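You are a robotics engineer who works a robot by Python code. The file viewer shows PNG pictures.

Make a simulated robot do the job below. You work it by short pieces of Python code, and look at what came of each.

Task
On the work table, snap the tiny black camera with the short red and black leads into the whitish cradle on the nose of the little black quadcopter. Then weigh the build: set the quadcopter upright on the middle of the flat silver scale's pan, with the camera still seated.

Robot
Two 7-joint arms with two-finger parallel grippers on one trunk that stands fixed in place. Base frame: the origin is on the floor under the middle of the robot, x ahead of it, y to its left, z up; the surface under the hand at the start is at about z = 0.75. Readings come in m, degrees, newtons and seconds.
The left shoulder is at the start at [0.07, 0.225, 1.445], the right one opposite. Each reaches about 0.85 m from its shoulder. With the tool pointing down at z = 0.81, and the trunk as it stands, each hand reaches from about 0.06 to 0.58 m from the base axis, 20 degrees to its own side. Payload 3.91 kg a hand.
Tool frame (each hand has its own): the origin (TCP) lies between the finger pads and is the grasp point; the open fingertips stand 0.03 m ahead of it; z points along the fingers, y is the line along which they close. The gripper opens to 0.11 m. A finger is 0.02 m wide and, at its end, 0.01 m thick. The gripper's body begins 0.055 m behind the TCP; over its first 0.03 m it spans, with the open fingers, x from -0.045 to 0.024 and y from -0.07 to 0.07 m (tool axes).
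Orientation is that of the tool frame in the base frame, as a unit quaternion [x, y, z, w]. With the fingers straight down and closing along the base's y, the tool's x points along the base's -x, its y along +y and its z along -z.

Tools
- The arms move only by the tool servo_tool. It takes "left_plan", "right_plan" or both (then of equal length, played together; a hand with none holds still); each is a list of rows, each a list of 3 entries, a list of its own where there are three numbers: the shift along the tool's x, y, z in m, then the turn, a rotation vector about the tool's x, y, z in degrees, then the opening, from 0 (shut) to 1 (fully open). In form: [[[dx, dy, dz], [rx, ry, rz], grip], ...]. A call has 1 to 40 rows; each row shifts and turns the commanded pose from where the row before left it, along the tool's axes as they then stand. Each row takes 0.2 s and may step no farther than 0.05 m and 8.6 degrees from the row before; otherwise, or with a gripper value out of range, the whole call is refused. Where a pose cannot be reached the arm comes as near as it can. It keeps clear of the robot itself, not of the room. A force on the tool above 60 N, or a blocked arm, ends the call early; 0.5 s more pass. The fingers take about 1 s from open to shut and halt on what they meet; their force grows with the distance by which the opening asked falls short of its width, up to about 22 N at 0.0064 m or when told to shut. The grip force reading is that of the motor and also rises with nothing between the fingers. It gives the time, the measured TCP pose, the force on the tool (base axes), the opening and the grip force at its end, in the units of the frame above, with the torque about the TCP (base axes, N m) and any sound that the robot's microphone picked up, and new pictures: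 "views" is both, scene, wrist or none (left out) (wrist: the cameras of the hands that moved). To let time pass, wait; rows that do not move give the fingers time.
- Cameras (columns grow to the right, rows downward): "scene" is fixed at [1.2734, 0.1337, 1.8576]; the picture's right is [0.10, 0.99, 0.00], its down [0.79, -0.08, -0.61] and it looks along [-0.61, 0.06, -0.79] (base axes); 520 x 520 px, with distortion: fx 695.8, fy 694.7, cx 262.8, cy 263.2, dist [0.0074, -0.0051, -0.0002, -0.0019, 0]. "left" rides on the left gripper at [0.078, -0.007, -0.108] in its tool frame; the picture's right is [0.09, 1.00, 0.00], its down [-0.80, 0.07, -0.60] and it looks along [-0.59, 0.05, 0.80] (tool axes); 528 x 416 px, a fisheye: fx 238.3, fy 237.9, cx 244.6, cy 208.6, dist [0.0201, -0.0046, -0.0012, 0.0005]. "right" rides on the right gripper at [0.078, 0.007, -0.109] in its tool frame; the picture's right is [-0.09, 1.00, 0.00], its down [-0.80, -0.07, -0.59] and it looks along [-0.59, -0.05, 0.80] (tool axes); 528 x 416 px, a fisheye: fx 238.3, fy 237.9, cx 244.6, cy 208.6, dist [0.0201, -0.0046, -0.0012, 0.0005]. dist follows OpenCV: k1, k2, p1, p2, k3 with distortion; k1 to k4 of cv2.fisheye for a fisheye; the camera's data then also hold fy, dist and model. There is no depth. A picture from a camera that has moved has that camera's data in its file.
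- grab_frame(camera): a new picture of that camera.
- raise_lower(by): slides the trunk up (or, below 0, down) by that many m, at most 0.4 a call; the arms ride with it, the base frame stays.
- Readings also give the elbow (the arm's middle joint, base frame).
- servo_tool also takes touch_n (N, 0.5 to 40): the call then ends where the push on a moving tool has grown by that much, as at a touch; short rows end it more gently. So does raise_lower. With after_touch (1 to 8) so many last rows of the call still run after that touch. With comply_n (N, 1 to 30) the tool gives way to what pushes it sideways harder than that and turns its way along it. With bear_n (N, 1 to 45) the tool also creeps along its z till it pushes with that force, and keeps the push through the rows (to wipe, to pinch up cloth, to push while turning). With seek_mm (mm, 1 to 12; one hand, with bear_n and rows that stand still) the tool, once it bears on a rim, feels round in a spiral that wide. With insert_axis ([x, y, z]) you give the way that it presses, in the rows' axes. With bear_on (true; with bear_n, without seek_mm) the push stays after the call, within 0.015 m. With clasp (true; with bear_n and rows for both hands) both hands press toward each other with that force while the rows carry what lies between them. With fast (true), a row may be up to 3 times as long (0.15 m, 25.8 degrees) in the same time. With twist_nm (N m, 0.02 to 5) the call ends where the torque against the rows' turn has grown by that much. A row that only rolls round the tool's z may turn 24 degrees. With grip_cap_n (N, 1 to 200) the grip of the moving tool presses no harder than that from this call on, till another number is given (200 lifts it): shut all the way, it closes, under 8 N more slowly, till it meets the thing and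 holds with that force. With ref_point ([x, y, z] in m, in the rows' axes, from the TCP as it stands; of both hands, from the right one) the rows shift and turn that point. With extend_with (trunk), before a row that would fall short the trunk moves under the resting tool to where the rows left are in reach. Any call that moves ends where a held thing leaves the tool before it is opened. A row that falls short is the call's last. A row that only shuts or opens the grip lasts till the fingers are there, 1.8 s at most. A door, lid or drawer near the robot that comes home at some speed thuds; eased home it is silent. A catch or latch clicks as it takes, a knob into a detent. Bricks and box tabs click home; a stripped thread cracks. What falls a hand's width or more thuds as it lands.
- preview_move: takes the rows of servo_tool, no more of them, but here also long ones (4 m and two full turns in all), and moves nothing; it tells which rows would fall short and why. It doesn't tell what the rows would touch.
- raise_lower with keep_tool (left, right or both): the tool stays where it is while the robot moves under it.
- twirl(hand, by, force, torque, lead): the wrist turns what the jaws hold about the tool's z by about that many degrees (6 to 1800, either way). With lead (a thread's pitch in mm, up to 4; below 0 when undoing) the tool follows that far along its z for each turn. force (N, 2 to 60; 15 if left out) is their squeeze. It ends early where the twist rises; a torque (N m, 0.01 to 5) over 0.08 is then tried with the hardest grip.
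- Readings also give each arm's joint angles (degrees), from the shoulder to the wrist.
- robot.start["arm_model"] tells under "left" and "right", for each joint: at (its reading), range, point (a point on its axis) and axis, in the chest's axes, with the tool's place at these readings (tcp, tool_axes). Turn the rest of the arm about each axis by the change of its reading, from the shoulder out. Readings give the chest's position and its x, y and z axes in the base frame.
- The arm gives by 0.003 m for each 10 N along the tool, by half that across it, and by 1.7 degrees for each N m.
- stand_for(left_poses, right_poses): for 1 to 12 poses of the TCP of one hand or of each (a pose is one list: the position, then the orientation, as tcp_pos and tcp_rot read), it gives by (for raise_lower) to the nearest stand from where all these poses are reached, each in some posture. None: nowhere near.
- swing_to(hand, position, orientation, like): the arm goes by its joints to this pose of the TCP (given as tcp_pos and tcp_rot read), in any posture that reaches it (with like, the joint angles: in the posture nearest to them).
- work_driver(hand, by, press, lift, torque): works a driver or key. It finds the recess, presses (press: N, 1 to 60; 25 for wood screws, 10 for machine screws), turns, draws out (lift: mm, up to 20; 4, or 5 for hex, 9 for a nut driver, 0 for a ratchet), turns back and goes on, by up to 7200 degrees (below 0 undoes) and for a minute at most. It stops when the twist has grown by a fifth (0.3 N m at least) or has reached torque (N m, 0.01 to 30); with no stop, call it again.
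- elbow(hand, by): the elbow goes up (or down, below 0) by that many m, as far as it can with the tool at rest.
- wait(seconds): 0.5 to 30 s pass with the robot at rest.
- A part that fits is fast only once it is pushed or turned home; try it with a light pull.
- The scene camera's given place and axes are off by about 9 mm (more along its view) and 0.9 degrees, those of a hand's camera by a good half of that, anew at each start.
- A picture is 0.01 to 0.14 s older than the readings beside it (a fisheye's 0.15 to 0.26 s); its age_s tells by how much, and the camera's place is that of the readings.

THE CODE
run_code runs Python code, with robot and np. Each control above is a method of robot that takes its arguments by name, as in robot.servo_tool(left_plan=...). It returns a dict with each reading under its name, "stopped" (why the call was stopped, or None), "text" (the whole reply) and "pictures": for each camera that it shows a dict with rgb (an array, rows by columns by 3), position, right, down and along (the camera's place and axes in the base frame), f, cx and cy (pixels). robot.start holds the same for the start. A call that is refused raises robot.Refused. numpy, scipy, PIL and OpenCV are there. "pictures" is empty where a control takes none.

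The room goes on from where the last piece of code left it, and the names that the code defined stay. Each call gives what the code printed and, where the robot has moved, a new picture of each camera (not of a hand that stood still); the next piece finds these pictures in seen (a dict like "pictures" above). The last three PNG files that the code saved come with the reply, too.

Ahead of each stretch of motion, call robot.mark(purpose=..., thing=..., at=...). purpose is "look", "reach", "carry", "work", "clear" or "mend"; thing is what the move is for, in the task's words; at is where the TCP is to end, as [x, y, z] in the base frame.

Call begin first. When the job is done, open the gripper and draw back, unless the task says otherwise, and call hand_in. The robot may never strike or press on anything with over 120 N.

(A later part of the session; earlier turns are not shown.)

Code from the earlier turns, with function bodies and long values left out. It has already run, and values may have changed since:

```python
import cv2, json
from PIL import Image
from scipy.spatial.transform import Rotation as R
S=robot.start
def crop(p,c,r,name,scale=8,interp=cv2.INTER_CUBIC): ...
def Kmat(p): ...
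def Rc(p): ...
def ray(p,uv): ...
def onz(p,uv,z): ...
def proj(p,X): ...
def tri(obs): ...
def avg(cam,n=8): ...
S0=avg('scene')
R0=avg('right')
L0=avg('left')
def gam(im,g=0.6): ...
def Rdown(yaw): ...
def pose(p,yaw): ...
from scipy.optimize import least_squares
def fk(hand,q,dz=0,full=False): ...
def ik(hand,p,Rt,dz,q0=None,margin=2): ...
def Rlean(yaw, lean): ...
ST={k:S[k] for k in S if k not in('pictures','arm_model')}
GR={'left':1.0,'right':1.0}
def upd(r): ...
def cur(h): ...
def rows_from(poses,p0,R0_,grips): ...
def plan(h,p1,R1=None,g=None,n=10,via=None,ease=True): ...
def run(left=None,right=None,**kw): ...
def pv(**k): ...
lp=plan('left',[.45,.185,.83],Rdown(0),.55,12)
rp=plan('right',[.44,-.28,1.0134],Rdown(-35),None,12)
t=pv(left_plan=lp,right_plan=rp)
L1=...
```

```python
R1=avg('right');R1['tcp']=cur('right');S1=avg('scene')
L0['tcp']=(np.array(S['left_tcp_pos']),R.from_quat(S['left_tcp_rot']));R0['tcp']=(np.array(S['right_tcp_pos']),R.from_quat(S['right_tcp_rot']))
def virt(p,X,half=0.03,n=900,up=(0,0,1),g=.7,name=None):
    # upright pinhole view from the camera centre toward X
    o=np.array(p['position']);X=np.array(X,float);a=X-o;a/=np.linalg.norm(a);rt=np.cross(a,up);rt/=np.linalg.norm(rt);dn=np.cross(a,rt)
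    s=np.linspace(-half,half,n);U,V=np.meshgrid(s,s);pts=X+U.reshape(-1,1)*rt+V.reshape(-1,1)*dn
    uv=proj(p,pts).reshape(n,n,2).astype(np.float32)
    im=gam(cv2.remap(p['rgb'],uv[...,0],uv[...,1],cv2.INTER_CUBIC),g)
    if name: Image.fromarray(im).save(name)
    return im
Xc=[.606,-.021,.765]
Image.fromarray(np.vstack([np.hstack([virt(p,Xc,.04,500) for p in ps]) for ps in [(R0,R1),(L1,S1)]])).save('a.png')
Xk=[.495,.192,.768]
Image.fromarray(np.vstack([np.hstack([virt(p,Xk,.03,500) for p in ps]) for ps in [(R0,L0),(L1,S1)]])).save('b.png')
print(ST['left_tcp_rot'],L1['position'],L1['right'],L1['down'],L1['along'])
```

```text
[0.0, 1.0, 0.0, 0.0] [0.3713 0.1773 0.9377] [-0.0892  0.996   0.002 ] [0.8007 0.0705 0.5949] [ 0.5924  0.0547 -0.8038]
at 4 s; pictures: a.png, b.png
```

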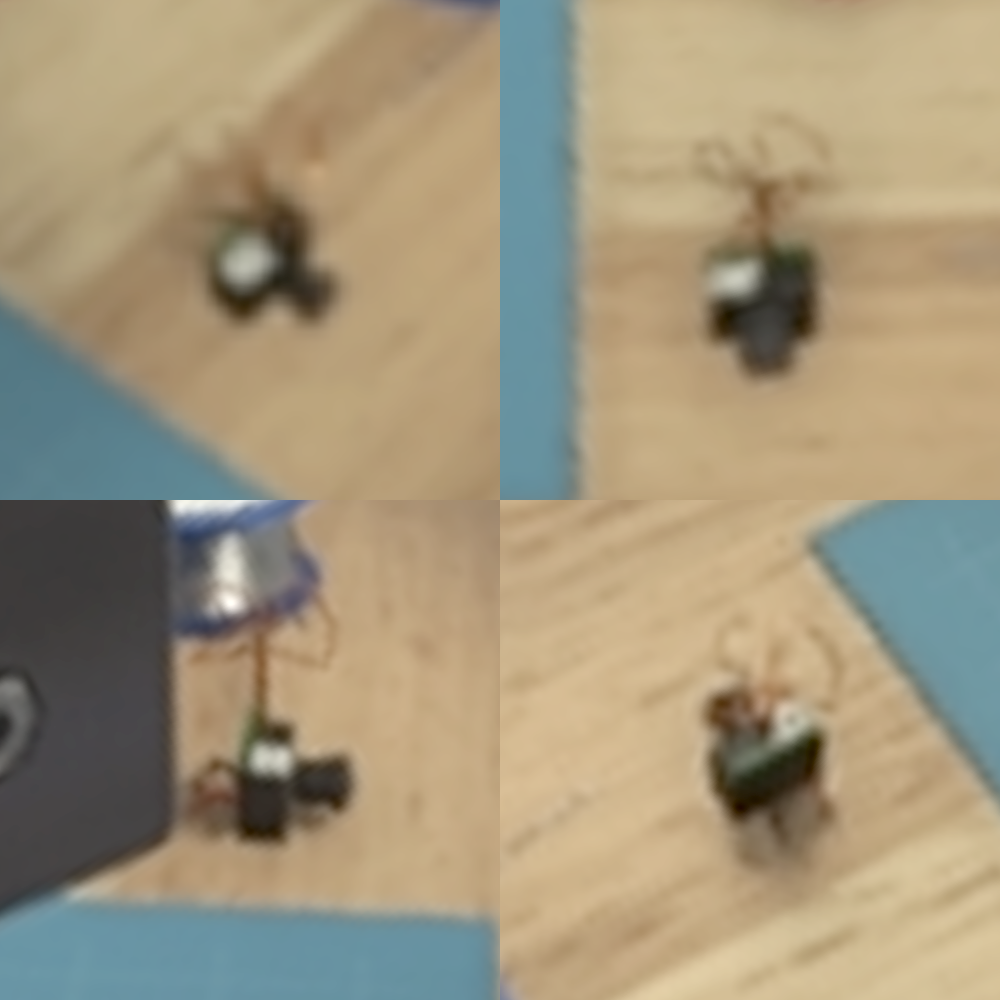

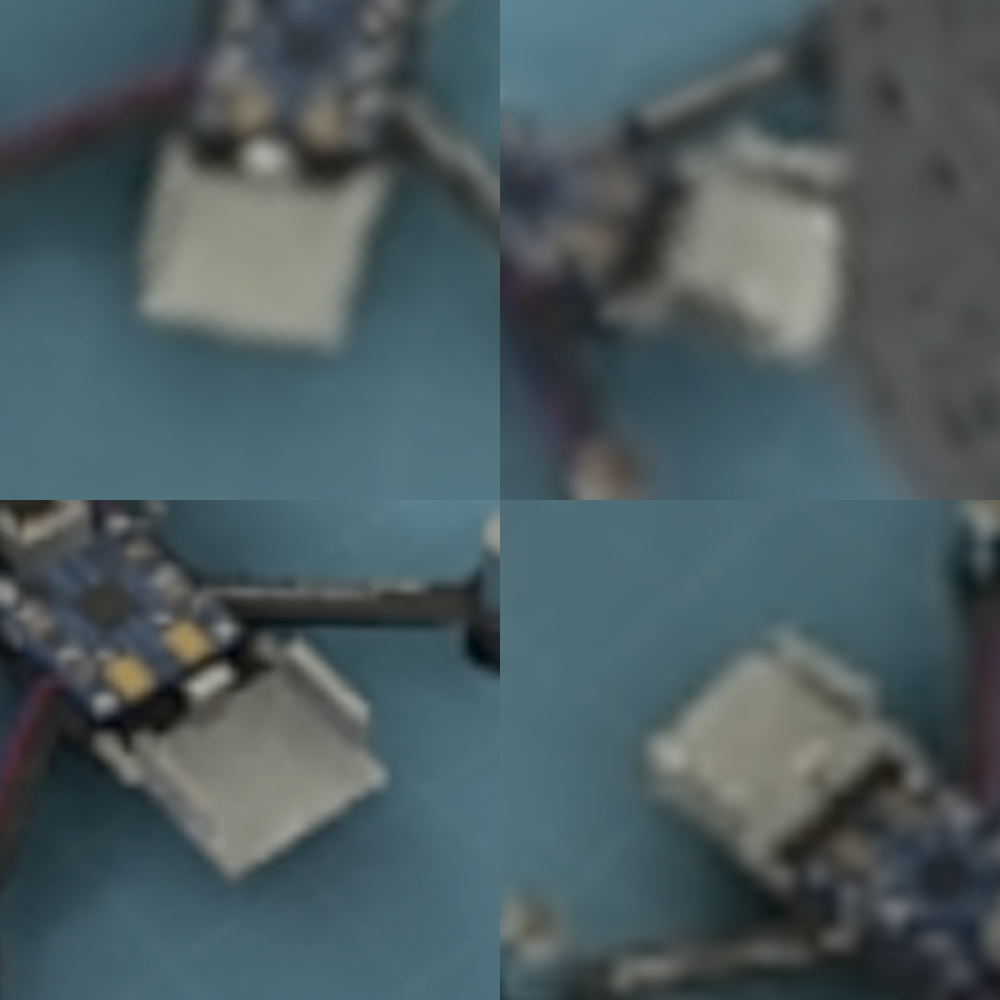

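```python
q=ST['left_joint angles']
for tgt,yaw in [([.54,.02,.86],35),([.52,.04,.86],35),([.52,.06,.85],35),([.53,.03,.875],40)]:
    print(tgt,pv(left_plan=plan('left',tgt,Rdown(yaw),None,8)))
    for dz in [0,-.1,-.2]: print('    ',dz,ik('left',np.array(tgt),Rdown(yaw),dz,q))
for dz in [-.16,-.18,-.2,-.22]:
    print(dz,[ik('left',np.array(t),Rdown(43),dz,q) for t in ([.606,-.021,.785],[.606,-.021,.84],[.495,.192,.80],[.495,.192,.83])])
```

```text
[0.54, 0.02, 0.86] every row is in reach
     0 (array([ 34., -18., -12.,  27.,  17., -64.,  40.]), 0.0)
     -0.1 (array([ 27., -16., -22.,  55.,  37., -85.,  24.]), 0.0)
     -0.2 (array([  30.,   -9.,  -33.,   70.,   42., -104.,   27.]), 0.0)
[0.52, 0.04, 0.86] every row is in reach
     0 (array([ 25., -16., -14.,  41.,  22., -68.,  33.]), 0.0)
     -0.1 (array([ 23., -14., -24.,  61.,  49., -87.,  14.]), 0.0)
     -0.2 (array([  26.,   -5.,  -34.,   79.,   40., -107.,   29.]), 0.0)
[0.52, 0.06, 0.85] every row is in reach
     0 (array([ 26., -17.,  -7.,  39.,  29., -64.,  22.]), 0.0)
     -0.1 (array([ 22., -14., -21.,  61.,  50., -85.,   9.]), 0.0)
     -0.2 (array([  24.,   -3.,  -32.,   80.,   40., -106.,   27.]), 0.0)
[0.53, 0.03, 0.875] every row is in reach
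     0 (array([ 27., -17., -14.,  40.,  23., -70.,  39.]), 0.0)
     -0.1 (array([ 26., -15., -25.,  59.,  50., -88.,  19.]), 0.0)
     -0.2 (array([  29.,   -6.,  -34.,   76.,   41., -108.,   33.]), 0.0)
-0.16 [(array([ 56., -21., -13.,   7.,   0., -64.,  68.]), 4.3), (array([ 46., -21., -15.,  31.,  17., -81.,  51.]), 0.0), (array([ 13.,  -1., -13.,  79.,  46., -93.,  10.]), 0.0), (array([ 13.,   3., -16.,  85.,  43., -99.,  15.]), 0.0)]
-0.18 [(array([ 52., -21., -13.,  17.,   7., -71.,  61.]), 0.0), (array([ 45., -21., -17.,  36.,  22., -84.,  48.]), 0.0), (array([ 13.,   2., -15.,  83.,  44., -97.,  14.]), 0.0), (array([  13.,    4.,  -17.,   88.,   41., -102.,   19.]), 0.0)]
-0.2 [(array([ 48., -21., -14.,  27.,  14., -77.,  54.]), 0.0), (array([ 45., -21., -18.,  39.,  27., -88.,  44.]), 0.0), (array([  13.,    4.,  -17.,   86.,   42., -101.,   17.]), 0.0), (array([  14.,    6.,  -18.,   91.,   39., -106.,   21.]), 0.0)]
-0.22 [(array([ 46., -21., -16.,  33.,  19., -82.,  50.]), 0.0), (array([ 46., -21., -20.,  42.,  32., -91.,  40.]), 0.0), (array([  13.,    5.,  -17.,   90.,   40., -104.,   20.]), 0.0), (array([  14.,    7.,  -18.,   94.,   36., -109.,   24.]), 0.0)]
at 4 s; pictures: scene
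```

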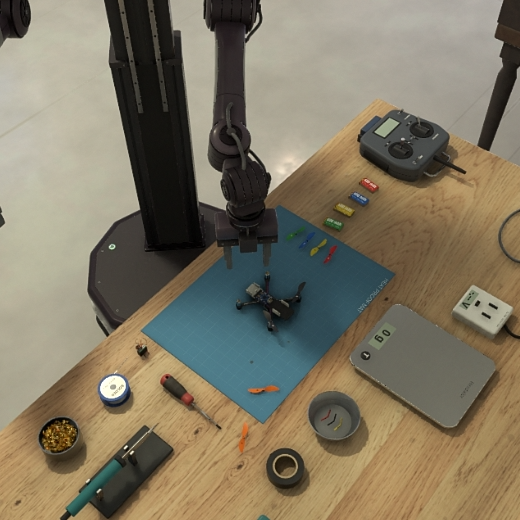

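```python
print('cabinet',onz(R1,(38,213),.9),onz(R1,(165,110),0),onz(R1,(168,185),0))
lp=plan('left',[.553,.008,.868],Rdown(42),.42,9)
t=pv(left_plan=lp);print(t)
if 'every row' in t:
    robot.mark(purpose='reach',thing='tiny black camera',at=[.553,.008,.868])
    r=run(lp,views='none')
    L2=avg('left');L2['tcp']=cur('left')
    r=upd(robot.raise_lower(by=-.2,keep_tool='left'));print(r['text'])
    L3=avg('left');L3['tcp']=cur('left');R3=avg('right');R3['tcp']=cur('right');S3=avg('scene')
    Image.fromarray(np.hstack([virt(p,Xc,.035,600) for p in (L3,R3)])).save('a.png')
```

```text
cabinet [ 0.3014 -0.5925  0.9   ] [ 0.313  -0.6765  0.    ] [ 0.6085 -0.9866  0.    ]
every row is in reach
time: 9.1
left_tcp_pos: [0.5508, 0.0092, 0.8685]
left_tcp_rot: [-0.357, 0.934, 0.003, 0.001]
left_contact_force: [0.3, -0.6, 0.3]
left_wrist_torque: [-0.01, 0.0, 0.01]
left_finger_gap: 0.0468
left_grip_force: 0.2
left_joint angles: [36.9, -13.1, -22.7, 27.6, -8.6, -66.1, 75.4]
left_elbow: [0.2606, 0.1486, 1.2219]
right_tcp_pos: [0.4396, -0.2793, 1.0145]
right_tcp_rot: [0.301, 0.954, 0.001, -0.001]
right_contact_force: [1.0, -0.1, -0.6]
right_wrist_torque: [-0.01, 0.02, 0.0]
right_finger_gap: 0.11
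right_grip_force: 0.0
right_joint angles: [-1.5, 1.1, 6.5, 104.4, 6.2, -103.0, 22.4]
right_elbow: [0.0787, -0.2323, 1.1444]
left joints allow a turn about the tool's z of: [270.0, 0.0]
trunk travel left (down, up): [-0.94, 0.0]
chest position: [0.004, -0.0019, 1.4451]
chest axes: [[1.0, 0.0, -0.0037], [0.0, 1.0, 0.0011], [0.0037, -0.0011, 1.0]]
time: 11.1
left_tcp_pos: [0.5508, 0.0099, 0.8691]
left_tcp_rot: [-0.357, 0.934, 0.003, 0.001]
left_contact_force: [-1.0, -0.5, 0.0]
left_wrist_torque: [-0.03, 0.01, 0.02]
left_finger_gap: 0.0468
left_grip_force: 0.0
left_joint angles: [28.9, -10.2, -20.5, 55.6, -16.3, -85.8, 80.8]
left_elbow: [0.225, 0.1638, 1.1102]
left hand out of reach, approached as far as the arm can: row 1
right_tcp_pos: [0.4375, -0.2811, 0.9256]
right_tcp_rot: [0.301, 0.954, 0.001, -0.001]
right_contact_force: [0.2, 0.2, 0.5]
right_wrist_torque: [0.03, -0.02, -0.02]
right_finger_gap: 0.11
right_grip_force: 0.1
right_joint angles: [-1.4, 1.0, 6.8, 104.4, 5.5, -103.0, 22.7]
right_elbow: [0.0835, -0.2351, 1.0582]
trunk travel left (down, up): [-0.85, 0.09]
chest position: [0.0047, -0.0014, 1.3554]
chest axes: [[1.0, 0.0, -0.0036], [0.0, 1.0, 0.0009], [0.0036, -0.0009, 1.0]]
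at 11 s; pictures: scene, right, left, a.png
```

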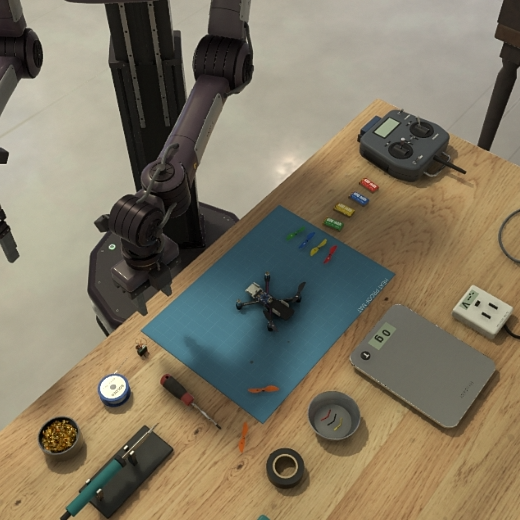

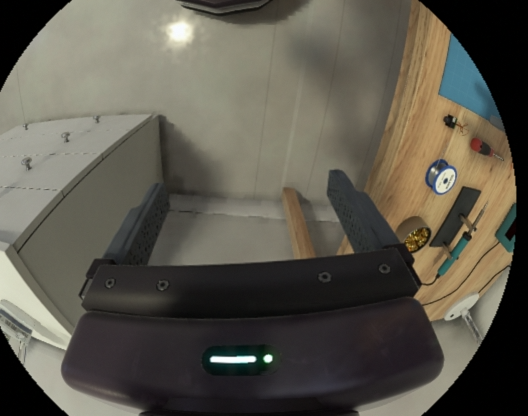

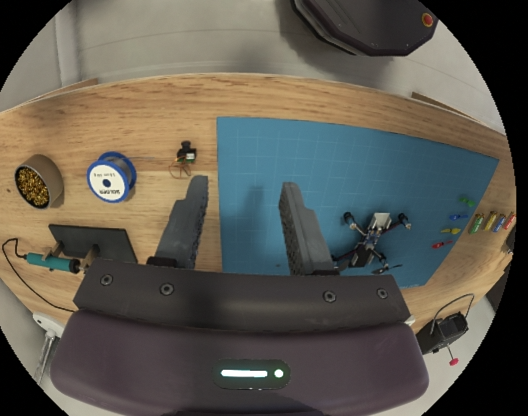

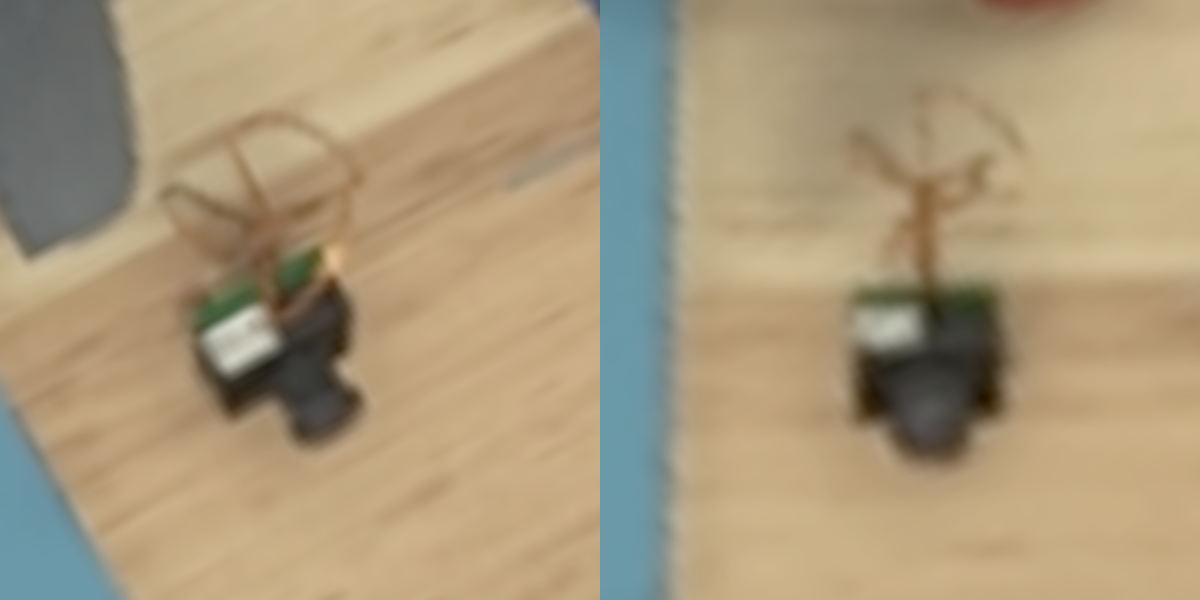

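```python
gx=np.arange(.25,.95,.001);gy=np.arange(-.25,.65,.001)
def ortho(p,z,gx=gx,gy=gy):
    X,Y=np.meshgrid(gx,gy,indexing='ij');uv=proj(p,np.c_[X.ravel(),Y.ravel(),np.full(X.size,z)]).reshape(len(gx),len(gy),2).astype(np.float32)
    return cv2.remap(p['rgb'],uv[...,0],uv[...,1],cv2.INTER_CUBIC),uv
V={'L0':L0,'L1':L1,'L3':L3,'R0':R0,'R1':R1,'S0':S0}
O={k:ortho(p,.754)[0] for k,p in V.items()}
im=np.vstack([np.hstack([O[a],O[b]]) for a,b in [('L0','L1'),('L3','R0'),('R1','S0')]])
Image.fromarray(im).resize((1200,1400)).save('a.png')
```

```text
at 11 s; pictures: a.png
```

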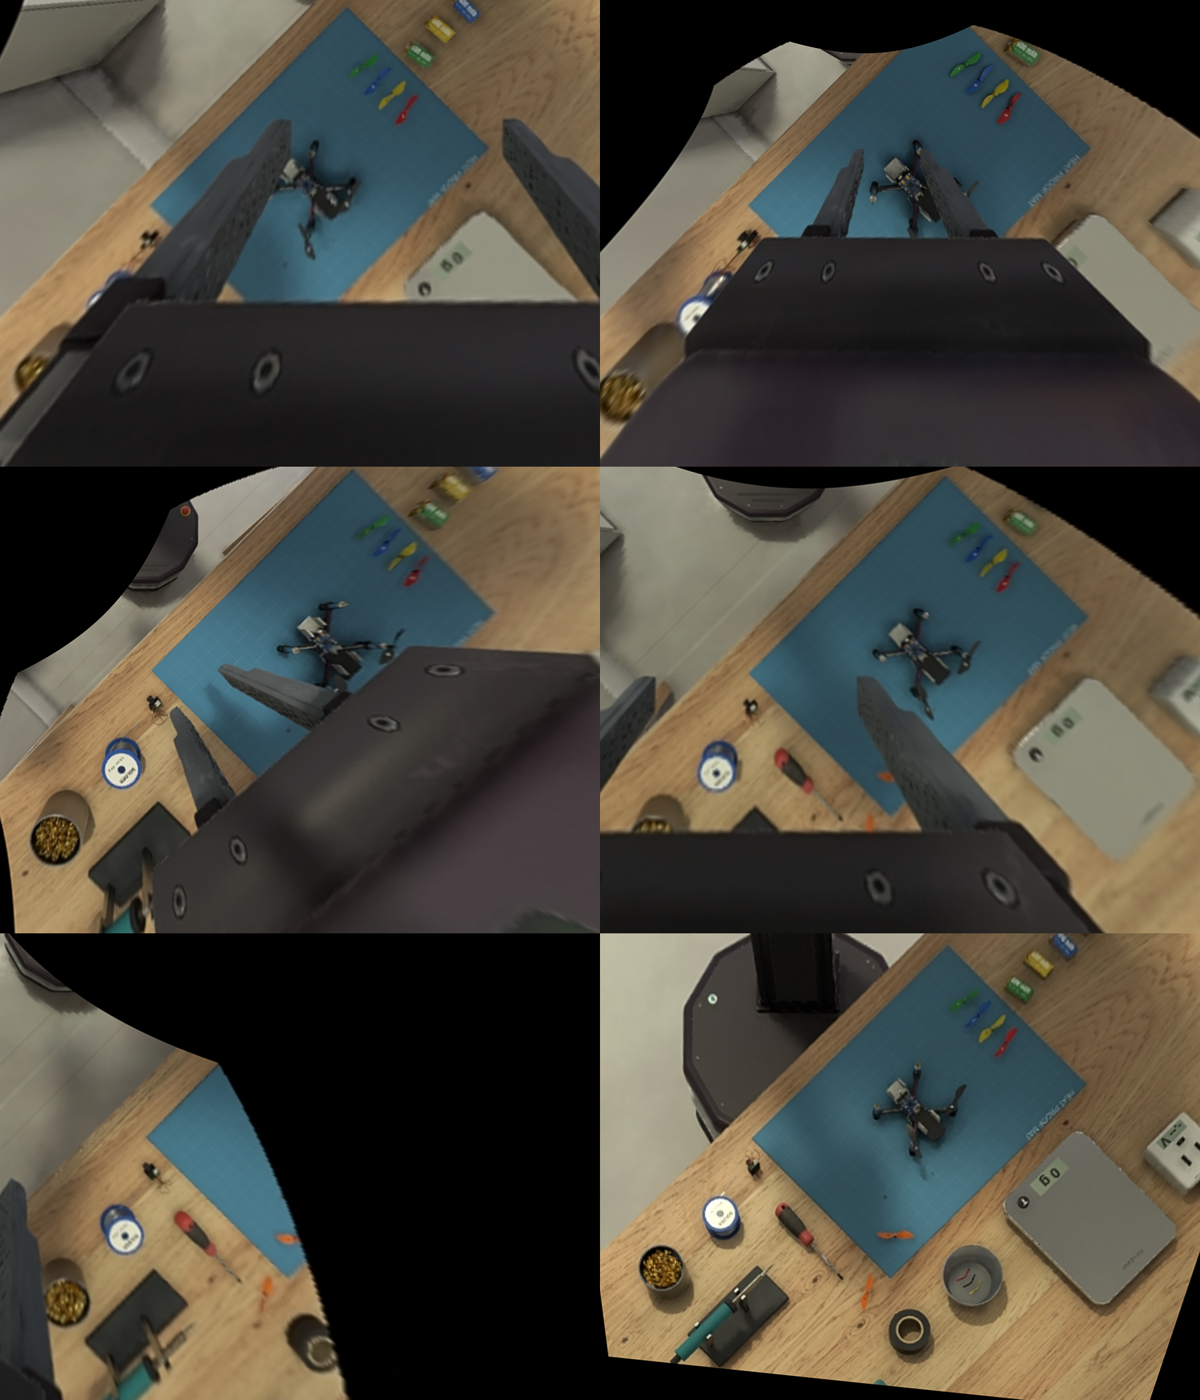

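```python
from scipy.ndimage import map_coordinates
def samp(p,uv):
    im=p['rgb'].astype(float)
    return np.stack([map_coordinates(im[...,c],[uv[:,1],uv[:,0]],order=1,mode='constant') for c in range(3)],1)
mc=np.array([onz(S0,uv,.754) for uv in [(141,331),(279,206.5),(396.5,273),(264,424)]]);print(mc,[np.linalg.norm(mc[i]-mc[i-1]) for i in range(4)])
def matedges(p):
    out=[]
    for e in range(4):
        a,b=mc[e],mc[(e+1)%4];d=(b-a)/np.linalg.norm(b-a);n=np.array([d[1],-d[0],0]);
        if n@(mc.mean(0)-a)>0:n=-n
        for t in np.linspace(.05,.95,40):
            s=np.arange(-.014,.014,.0002);pts=a+(b-a)*t+s[:,None]*n;uv=proj(p,pts);c=samp(p,uv)
            f=(c[:,0]-c[:,2])
            if f[:15].max()<-15 and f[-15:].min()>25 and c.sum(1).min()>120:
                i=np.argmax(f>(f[:15].mean()+f[-15:].mean())/2)
                pp=np.linalg.norm(uv[i]-uv[i-1]);w=int(3/pp)
                if i-w<0 or i+w>=len(s):continue
                g=c[:,0];lo,hi=g[i-w],g[i+w]
                if f[i-w]>-15 or f[i+w]<25:continue
                j=i-w+np.argmax(g[i-w:i+w]>(lo+hi)/2);out.append((e,uv[j]*.5+uv[j-1]*.5))
    return out
V={'L0':L0,'L1':L1,'L2':L2,'L3':L3,'R0':R0,'R1':R1,'R3':R3,'S0':S0}
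ED={k:matedges(p) for k,p in V.items()};print({k:np.bincount([e for e,_ in v],minlength=4) for k,v in ED.items()})
def grid(p,c,r,scale,g=.6,step=5):
    im=p['rgb'];x0=int(c[0]-r);y0=int(c[1]-r)
    M=np.array([[scale,0,-x0*scale],[0,scale,-y0*scale]],float)
    out=gam(cv2.warpAffine(im,M,(2*r*scale,2*r*scale),flags=cv2.INTER_CUBIC),g)
    for x in range(x0,x0+2*r):
        if x%step==0:
            for y in range(y0,y0+2*r):
                if y%step==0: cv2.circle(out,((x-x0)*scale,(y-y0)*scale),1,(255,255,0),-1)
            if x%(2*step)==0:cv2.putText(out,str(x),((x-x0)*scale-12,12),0,.4,(255,0,0),1)
    for y in range(y0,y0+2*r):
        if y%(2*step)==0:cv2.putText(out,str(y),(0,(y-y0)*scale+4),0,.4,(255,0,0),1)
    return out
def sheet(ims,cols,name):
    while len(ims)%cols: ims=ims+[ims[0]*0]
    Image.fromarray(np.vstack([np.hstack(ims[i:i+cols]) for i in range(0,len(ims),cols)])).save(name)
sheet([grid(p,c,16,12) for p,c in [(L0,(155,182)),(L1,(191,184)),(L3,(200,184)),(L0,(334,196)),(L1,(298,192)),(L3,(289,190))]],3,'a.png')
sheet([grid(L3,c,12,16) for c in [(106,280),(167,289),(329,296),(383,293)]],2,'b.png')
```

```text
[[ 0.5591 -0.0212  0.754 ]
 [ 0.2735  0.271   0.754 ]
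 [ 0.4746  0.4825  0.754 ]
 [ 0.7679  0.1876  0.754 ]] [np.float64(0.29533006285662405), np.float64(0.40862298604169167), np.float64(0.2918084490498082), np.float64(0.4158600802424753)]
{'L0': array([30, 38, 31,  3]), 'L1': array([28, 26, 16,  6]), 'L2': array([39,  0,  4, 25]), 'L3': array([40,  0,  4, 25]), 'R0': array([40, 37, 30, 40]), 'R1': array([ 0,  0,  0, 40]), 'R3': array([ 0,  0,  0, 18]), 'S0': array([40, 38, 40, 40])}
at 11 s; pictures: a.png, b.png
```

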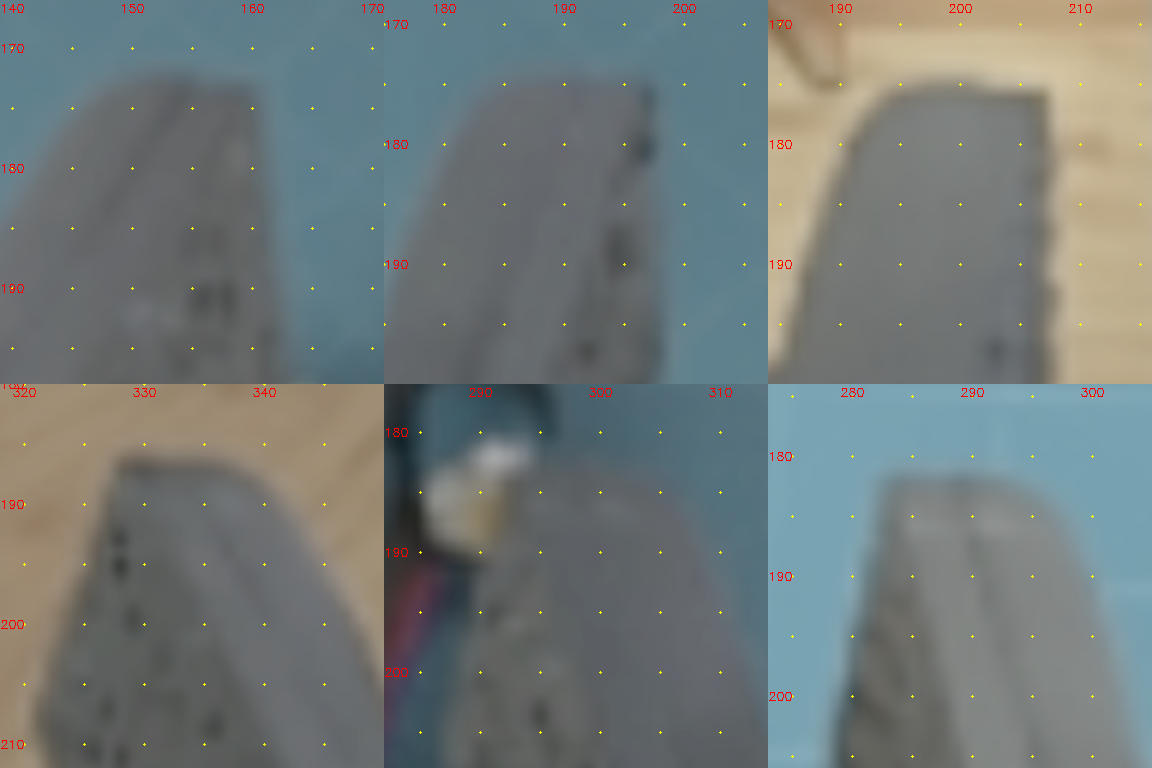

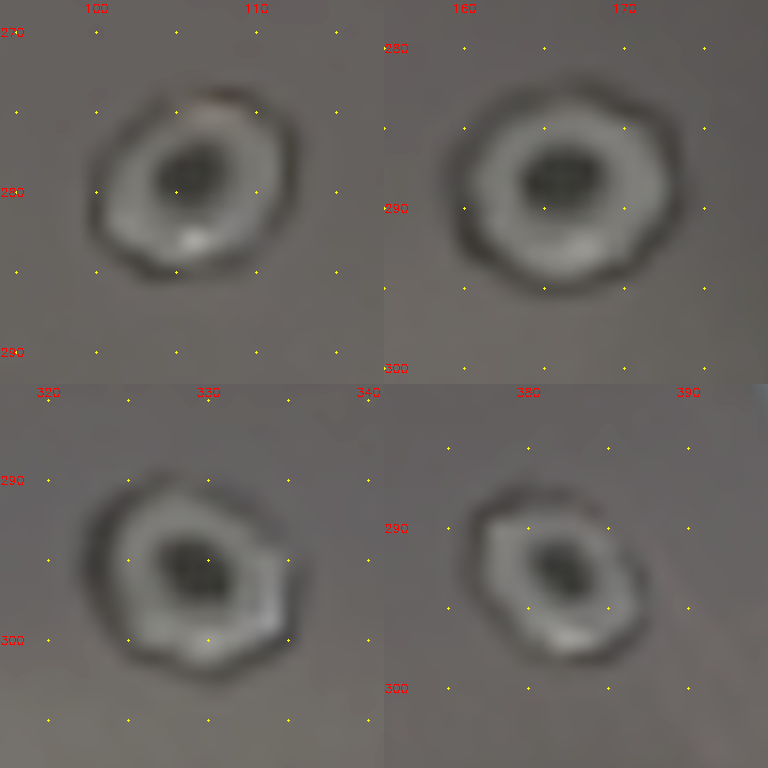

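```python
def orth(M):
    u,_,v=np.linalg.svd(M);return u@v
def mount(p):
    t,Rt=p['tcp'];return Rt.inv().apply(p['position']-t),Rt.inv().as_matrix()@orth(Rc(p))
for k,p in V.items():
    if 'tcp' in p: print(k,mount(p)[0],R.from_matrix(mount(p)[1]).as_rotvec(degrees=True))
m0=mount(dict(S['pictures']['left'],tcp=L0['tcp']));print(m0)
ML=m0
def corr(p,d,e=None):
    # d: camera-frame shift (m) and turn (rad); e: extra base-frame shift and turn
    q=dict(p);M=orth(Rc(p));q['position']=np.array(p['position'])+M@d[:3];M=M@R.from_rotvec(d[3:]).as_matrix()
    if e is not None: q['position']=q['position']+e[:3];M=R.from_rotvec(e[3:]).as_matrix()@M
    q['right'],q['down'],q['along']=M.T;return q
def toolcam(d,p=None):
    q=dict(L3 if p is None else p);q['position']=ML[0];q['right'],q['down'],q['along']=ML[1].T;return corr(q,d)
def nrays(p,uvs): return np.array([np.linalg.solve(Rc(p),ray(p,uv)) for uv in uvs])
tips=[(-.055,(160.7,172.8)),(.055,(327.5,186.2)),(-.0299,(197.6,175.0)),(-.0234,(207.5,175.6)),(.0234,(282.4,181.7))]
scr=[(105.9,279.0),(166.2,288.3),(329.3,295.6),(382.2,292.7)]
PTS={}
def solve(V,ED,PTS={}):
    keys=list(V);NR={k:(np.array([e for e,_ in ED[k]],int),nrays(V[k],[u for _,u in ED[k]])) for k in keys if len(ED[k])}
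    pk=list(PTS);P0=[tri([(V[k],uv) for k,uv in PTS[n].items()])[0] for n in pk]
    def un(x): return {'L':x[0:6],'R':x[6:12],'S':x[12:18]},x[18:24],x[24:30],x[30:30+6*len(keys)].reshape(-1,6),x[30+6*len(keys):].reshape(-1,3)
    def f(x):
        D,m,g,E,Q=un(x);res=[];C={k:corr(V[k],D[k[0]],E[i]) for i,k in enumerate(keys)}
        u=np.array([np.cos(m[3]),np.sin(m[3]),0]);v=np.array([-u[1],u[0],0]);c=m[:3]
        cs=np.array([c-u*m[4]/2-v*m[5]/2,c-u*m[4]/2+v*m[5]/2,c+u*m[4]/2+v*m[5]/2,c+u*m[4]/2-v*m[5]/2])
        for k in NR:
            e,rr=NR[k];o=C[k]['position'];N=np.cross(cs-o,np.roll(cs,-1,0)-o);N/=np.linalg.norm(N,axis=1)[:,None]
            res.append(np.sum((rr@Rc(C[k]).T)*N[e],1)*V[k]['f']/.8)
        for n,X in zip(pk,Q):
            for k,uv in PTS[n].items():res.append((proj(C[k],X)[0]-uv)/.4)
        tc=toolcam(D['L'])
        res.append(((proj(tc,[[g[0],y,g[1]] for y,_ in tips])-[u_ for _,u_ in tips])/.3).ravel())
        res.append(((proj(tc,[[g[2],y,g[3]] for y in(-g[4],-g[5],g[5],g[4])])-scr)/.3).ravel())
        res.append([(g[0]-.008)/.003,(g[1]-.03)/.002,(g[2]-.024)/.01])
        for k,s in [('L',1),('R',1),('S',1.8)]:res.append(D[k]/(s*np.array([.003]*3+[.0055]*3)))
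        res.append((E/np.array([.0008]*3+[.0015]*3)).ravel())
        return np.concatenate(res)
    x0=np.r_[np.zeros(18),mc.mean(0),np.radians(45),.29,.41,.008,.03,.024,-.065,.05,.025,np.zeros(6*len(keys)),np.ravel(P0)]
    s=least_squares(f,x0,loss='soft_l1',x_scale=.003);D,m,g,E,Q=un(s.x);sd=np.sqrt(np.diag(np.linalg.inv(s.jac.T@s.jac)))
    print('rms',np.sqrt(np.mean(s.fun**2)),D,'\nsdL',sd[:6],'\nmat',m,np.degrees(m[3]),sd[18:24],'\ngrip',g,sd[24:30]);print(E*1000)
    return D,{k:corr(V[k],D[k[0]],E[i]) for i,k in enumerate(keys)},m,g,dict(zip(pk,Q))
D,C,MAT,GP,Q=solve(V,ED)
print(toolcam(D['L'])['position'])
```

```text
L0 [ 0.0781 -0.0057 -0.1084] [-29.397  -26.9399  81.7135]
L1 [ 0.0796 -0.0068 -0.1071] [-29.576  -26.8799  81.8048]
L2 [ 0.0777 -0.0075 -0.1085] [-29.3613 -26.7823  81.9424]
L3 [ 0.0774 -0.0066 -0.1084] [-29.3266 -26.8507  81.9783]
R0 [ 0.0768  0.007  -0.1092] [-27.6117 -30.0678  91.5744]
R1 [ 0.0785  0.0056 -0.109 ] [-27.6827 -30.0421  91.3152]
R3 [ 0.0776  0.0074 -0.1084] [-27.6134 -30.0953  91.4039]
(array([ 0.0781, -0.0057, -0.1084]), array([[ 0.0901, -0.8013, -0.5915],
       [ 0.9959,  0.0731,  0.0527],
       [ 0.001 , -0.5938,  0.8046]]))
rms 0.34797212459102916 {'L': array([-0.0004, -0.0055,  0.0016, -0.0014, -0.0024, -0.0002]), 'R': array([ 0.0008, -0.0045, -0.    ,  0.0071, -0.0012, -0.0009]), 'S': array([ 0.0003,  0.0016, -0.004 ,  0.0046, -0.0024, -0.0039])} 
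sdL [0.0004 0.0021 0.0019 0.0028 0.0019 0.0013] 
mat [0.5101 0.2264 0.7524 0.786  0.2987 0.4182] 45.03635919278651 [0.0012 0.0008 0.0026 0.0018 0.0008 0.0011] 
grip [ 0.0084  0.0272  0.0253 -0.0675  0.0427  0.0234] [0.0015 0.0025 0.0027 0.0027 0.0016 0.0009]
[[ 0.131  -0.3633  0.2149 -0.3368 -0.3632 -0.6732]
 [ 0.3276  0.6565 -0.0079 -0.2601 -0.2218  0.5301]
 [-0.0449 -0.324  -0.0997 -0.3931 -0.0357 -0.0511]
 [-0.4333 -0.0581 -0.0323 -0.0183  0.2191  0.677 ]
 [ 0.0805  0.0266 -0.1223 -0.1089  0.2197 -0.0222]
 [ 0.2389 -0.2386 -0.0148 -0.3232 -0.2832 -0.6414]
 [-0.4398  0.4391  0.032   0.4202  0.3644  0.6743]
 [ 0.0699 -0.0013  0.0354  0.0183  0.0939  0.098 ]]
[ 0.0815 -0.0064 -0.1038]
at 11 s; pictures: none, as the robot has not moved
```

```python
ms=[mount(V[k]) for k in ['L0','L1','L2','L3']];ML=(np.mean([m[0] for m in ms],0),orth(np.mean([m[1] for m in ms],0)))
def vinfo(p,X,half,n,up=(0,0,1)):
    o=np.array(p['position']);X=np.array(X,float);a=X-o;dist=np.linalg.norm(a);a/=dist;rt=np.cross(a,up);rt/=np.linalg.norm(rt);dn=np.cross(a,rt)
    def to(P):
        d=np.atleast_2d(P)-o;return (np.c_[d@rt,d@dn]/(d@a)[:,None]*dist/half+1)*(n-1)/2
    def back(xy):
        s=(np.array(xy)/(n-1)*2-1)*half;return proj(p,X+s[0]*rt+s[1]*dn)[0]
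    return to,back
def box(lo,hi):
    c=np.array([[x,y,z] for x in(lo[0],hi[0]) for y in(lo[1],hi[1]) for z in(lo[2],hi[2])])/1000.
    return [(c[i],c[j]) for i in range(8) for j in range(i) if bin(i^j).count('1')==1]
def place(segs,o,yaw):
    Rz=R.from_euler('z',yaw,degrees=True) if np.isscalar(yaw) else yaw
    return [(o+Rz.apply(a),o+Rz.apply(b)) for a,b in segs]
def over(p,X,half,n,segs,g=.6,up=(0,0,1)):
    im=virt(p,X,half,n,g=g,up=up).copy();to,_=vinfo(p,X,half,n,up)
    for a,b in segs:
        u=(to([a,b])*16).round().astype(int);cv2.line(im,tuple(map(int,u[0])),tuple(map(int,u[1])),(255,255,0),1,cv2.LINE_AA,4)
    return im
Xc=np.array([.603,-.021,.762])
sheet([over(C[k],Xc,.025,500,[]) for k in ['L1','L3','R1','R3','S0','R0']],3,'a.png')
sheet([over(C[k],Xk,.025,500,[],.8) for k in ['L1','L3','L0','L2','S0','R0']],3,'b.png')
```

```text
at 11 s; pictures: a.png, b.png
```

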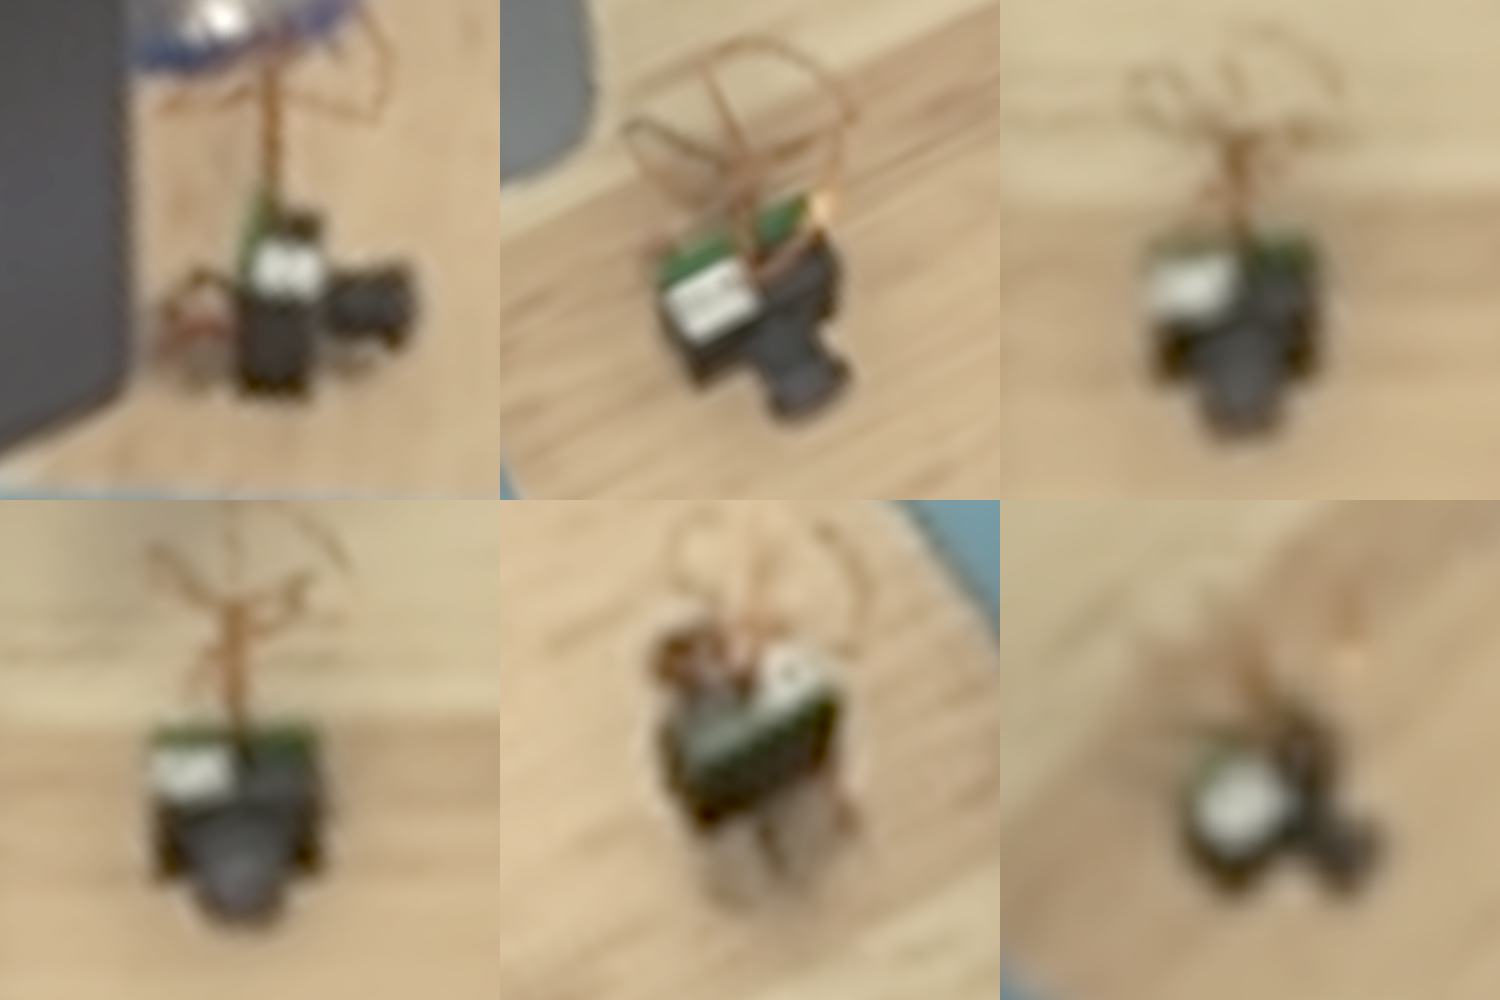

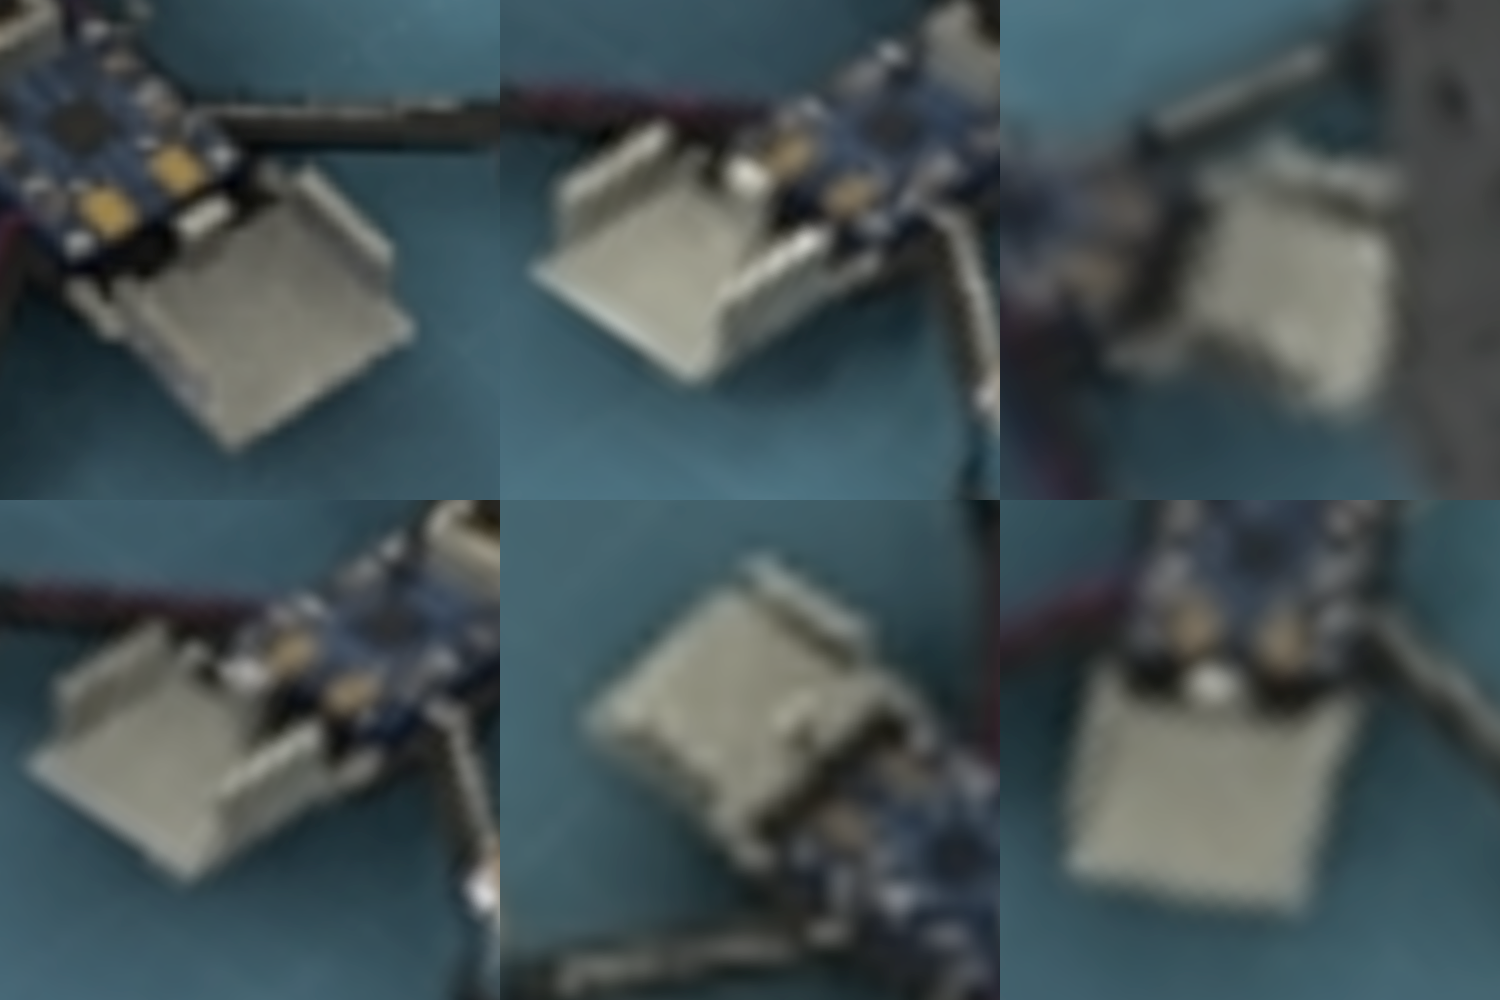

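```python
def addpts(d,X,half,n):
    for nm,o in d.items():
        for k,xy in o.items(): PTS.setdefault(nm,{})[k]=vinfo(C[k],X,half,n)[1](xy)
addpts({'white':dict(L1=(288,267),L3=(212,300),R1=(190,287),R3=(192,272),S0=(292,178),R0=(240,302)),
'hub':dict(L1=(272,85),L3=(240,168),R1=(236,140),R3=(234,112),S0=(250,130)),
'bf+':dict(L1=(312,398),L3=(197,388),R1=(150,385),R3=(153,385)),
'bf-':dict(L3=(335,320),R1=(322,378),R3=(327,372)),
'tb+':dict(L3=(156,258),R1=(148,238),R3=(148,228),S0=(338,195)),
'tb-':dict(L1=(248,190),L3=(305,190),R1=(318,232),R3=(318,225),S0=(200,272))},Xc,.025,500)
addpts({'kf+':dict(L1=(232,452),L3=(28,270),L2=(25,266),R0=(63,372),L0=(370,418)),
'kf-':dict(L1=(417,330),L3=(197,386),L2=(190,383),R0=(303,415),S0=(80,225)),
'ktab':dict(L1=(204,218),L3=(248,177),L2=(243,173),R0=(213,187),S0=(298,208)),
'kc-r':dict(L1=(305,177),L3=(320,235),L2=(315,232)),'kc-f':dict(L1=(385,255),L3=(228,295),L2=(222,292),S0=(125,212)),
'kc+r':dict(L1=(122,290),L3=(163,130),L2=(160,128),S0=(358,135)),'kc+f':dict(L3=(65,190),L2=(62,186),S0=(255,65)),
'kg+':dict(L1=(108,213),L3=(288,155),L2=(290,152),R0=(195,128)),'kg-':dict(L1=(178,170),L3=(350,196),L2=(350,193),R0=(287,148)),
'kchip':dict(L1=(82,125),L3=(392,126),L2=(388,122),R0=(258,52),S0=(460,360))},Xk,.025,500)
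D,C,MAT,GP,Q=solve(V,ED,PTS)
Rz=R.from_euler('z',45,degrees=True)
for n,X in Q.items():
    o=np.array([.495,.192,.75]) if n[0]=='k' else np.array([.603,-.021,.75])
    print(n,X,np.round(Rz.inv().apply(X-o)*1000,1),[float(np.round(np.linalg.norm(proj(C[k],X)[0]-uv),1)) for k,uv in PTS[n].items()])
```

```text
rms 0.3777523255257881 {'L': array([ 0.0006, -0.0056,  0.0015,  0.0005, -0.0034, -0.0019]), 'R': array([ 0.0011, -0.0044, -0.0002,  0.0085, -0.0004, -0.0013]), 'S': array([-0.0009,  0.0009, -0.0036,  0.0045, -0.0015, -0.0051])} 
sdL [0.0004 0.0019 0.0018 0.0024 0.0017 0.0012] 
mat [0.5091 0.2267 0.7519 0.7868 0.2987 0.4187] 45.08214580574921 [0.0011 0.0007 0.0024 0.0017 0.0008 0.001 ] 
grip [ 0.0091  0.0277  0.0259 -0.0673  0.0425  0.0233] [0.0013 0.0022 0.0025 0.0026 0.0016 0.0009]
[[-0.0291 -0.2178  0.2773 -0.3382 -0.1957 -0.7851]
 [ 0.1386  0.3648  0.2693 -0.4271  0.1034  0.915 ]
 [ 0.1747 -0.1637 -0.5409 -0.2143 -0.131  -0.3569]
 [-0.4537 -0.0282 -0.0168  0.3319  0.3458  0.186 ]
 [-0.0288 -0.2496 -0.2892 -0.6913  0.4089  0.2373]
 [ 0.5373 -0.0948  0.1674 -0.0137 -0.8088 -0.7916]
 [-0.396   0.5013  0.0162  0.4856  0.3529  0.556 ]
 [ 0.0544 -0.0255  0.0397  0.0464  0.0894  0.1025]]
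white [ 0.5948 -0.019   0.7638] [-4.4  7.2 13.8] [0.1, 0.1, 0.2, 0.3, 0.5, 0.1]
hub [ 0.6002 -0.0206  0.7815] [-1.7  2.2 31.5] [0.4, 0.3, 0.2, 0.2, 0.5]
bf+ [ 0.5905 -0.0183  0.7513] [-7.  10.7  1.3] [0.1, 0.2, 0.2, 0.1]
bf- [ 0.602  -0.0303  0.7518] [-7.3 -5.9  1.8] [0.5, 0.2, 0.6]
tb+ [ 0.5965 -0.0128  0.7653] [ 1.2 10.4 15.3] [0.5, 0.3, 0.4, 0.2]
tb- [ 0.6082 -0.0248  0.765 ] [ 1.  -6.3 15. ] [0.1, 0.2, 0.1, 0.2, 0.1]
kf+ [0.4717 0.1915 0.7656] [-16.9  16.1  15.6] [0.2, 0.1, 0.1, 0.3, 0.6]
kf- [0.4886 0.1751 0.7647] [-16.4  -7.4  14.7] [0.1, 0.2, 0.1, 0.2, 0.4]
ktab [0.4936 0.197  0.7731] [ 2.6  4.6 23.1] [0.1, 0.2, 0.1, 0.3, 0.1]
kc-r [0.5006 0.1878 0.7728] [ 1.  -6.9 22.8] [0.3, 0.3, 0.1]
kc-f [0.4917 0.1792 0.7725] [-11.4  -6.8  22.5] [0.3, 0.2, 0.1, 0.4]
kc+r [0.4848 0.2039 0.773 ] [ 1.2 15.6 23. ] [0.7, 0.5, 0.3, 0.1]
kc+f [0.4756 0.1941 0.7736] [-12.2  15.2  23.6] [0.0, 0.0, 0.0]
kg+ [0.4981 0.2077 0.7671] [13.2  8.9 17.1] [0.3, 0.1, 0.3, 0.2]
kg- [0.5044 0.2012 0.767 ] [13.1 -0.2 17. ] [0.1, 0.1, 0.1, 0.3]
kchip [0.5089 0.2121 0.7676] [24.   4.4 17.6] [0.0, 0.1, 0.2, 0.1, 0.1]
at 11 s; pictures: none, as the robot has not moved
```

```python
def snap(name,cam='left',n=6):
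    p=avg(cam,n)
    if cam!='scene':p['tcp']=cur(cam);p['gap']=ST[cam+'_finger_gap']
    V[name]=p;ED[name]=matedges(p);C[name]=corr(p,D[name[0]]);return p
def short(r): print('\n'.join(l for l in r['text'].split('\n') if not l.startswith(('right_','chest a'))))
def run(left=None,right=None,**kw):
    a={}
    if left is not None:a['left_plan']=left
    if right is not None:a['right_plan']=right
    r=upd(robot.servo_tool(**a,**kw))
    if left is not None:GR['left']=left[-1][2]
    if right is not None:GR['right']=right[-1][2]
    short(r);return r
lp=plan('left',[.599,-.0215,.869],Rdown(44.5),.36,5)
t=pv(left_plan=lp);print(t)
if 'every row' in t:
    robot.mark(purpose='reach',thing='tiny black camera',at=[.599,-.0215,.824])
    r=run(lp,views='none');snap('L4')
    r=upd(robot.raise_lower(by=-.045));short(r)
    snap('L5');snap('R5','right')
    sheet([over(C[k],Xc+[0,0,.01],.035,600,[]) for k in ['L5','R5']],2,'a.png')
```

```text
every row is in reach
time: 13.3
left_tcp_pos: [0.5996, -0.0222, 0.8672]
left_tcp_rot: [-0.379, 0.925, -0.002, -0.003]
left_contact_force: [0.6, 0.6, 0.3]
left_wrist_torque: [0.01, -0.02, 0.02]
left_finger_gap: 0.0411
left_grip_force: 0.0
left_joint angles: [48.6, -15.6, -20.7, 23.8, -21.0, -72.7, 89.8]
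left_elbow: [0.3002, 0.1368, 1.1791]
left joints allow a turn about the tool's z of: [270.0, -10.0]
trunk travel left (down, up): [-0.85, 0.09]
chest position: [0.0044, -0.0013, 1.3538]
time: 14.5
left_tcp_pos: [0.597, -0.0231, 0.8227]
left_tcp_rot: [-0.379, 0.925, -0.002, -0.002]
left_contact_force: [0.5, 0.6, 0.1]
left_wrist_torque: [0.0, 0.01, -0.02]
left_finger_gap: 0.0411
left_grip_force: 0.1
left_joint angles: [48.6, -15.6, -20.9, 23.8, -21.5, -72.6, 90.5]
left_elbow: [0.2973, 0.1351, 1.1361]
trunk travel left (down, up): [-0.805, 0.135]
chest position: [0.005, -0.0021, 1.3107]
at 14 s; pictures: scene, right, left, a.png
```

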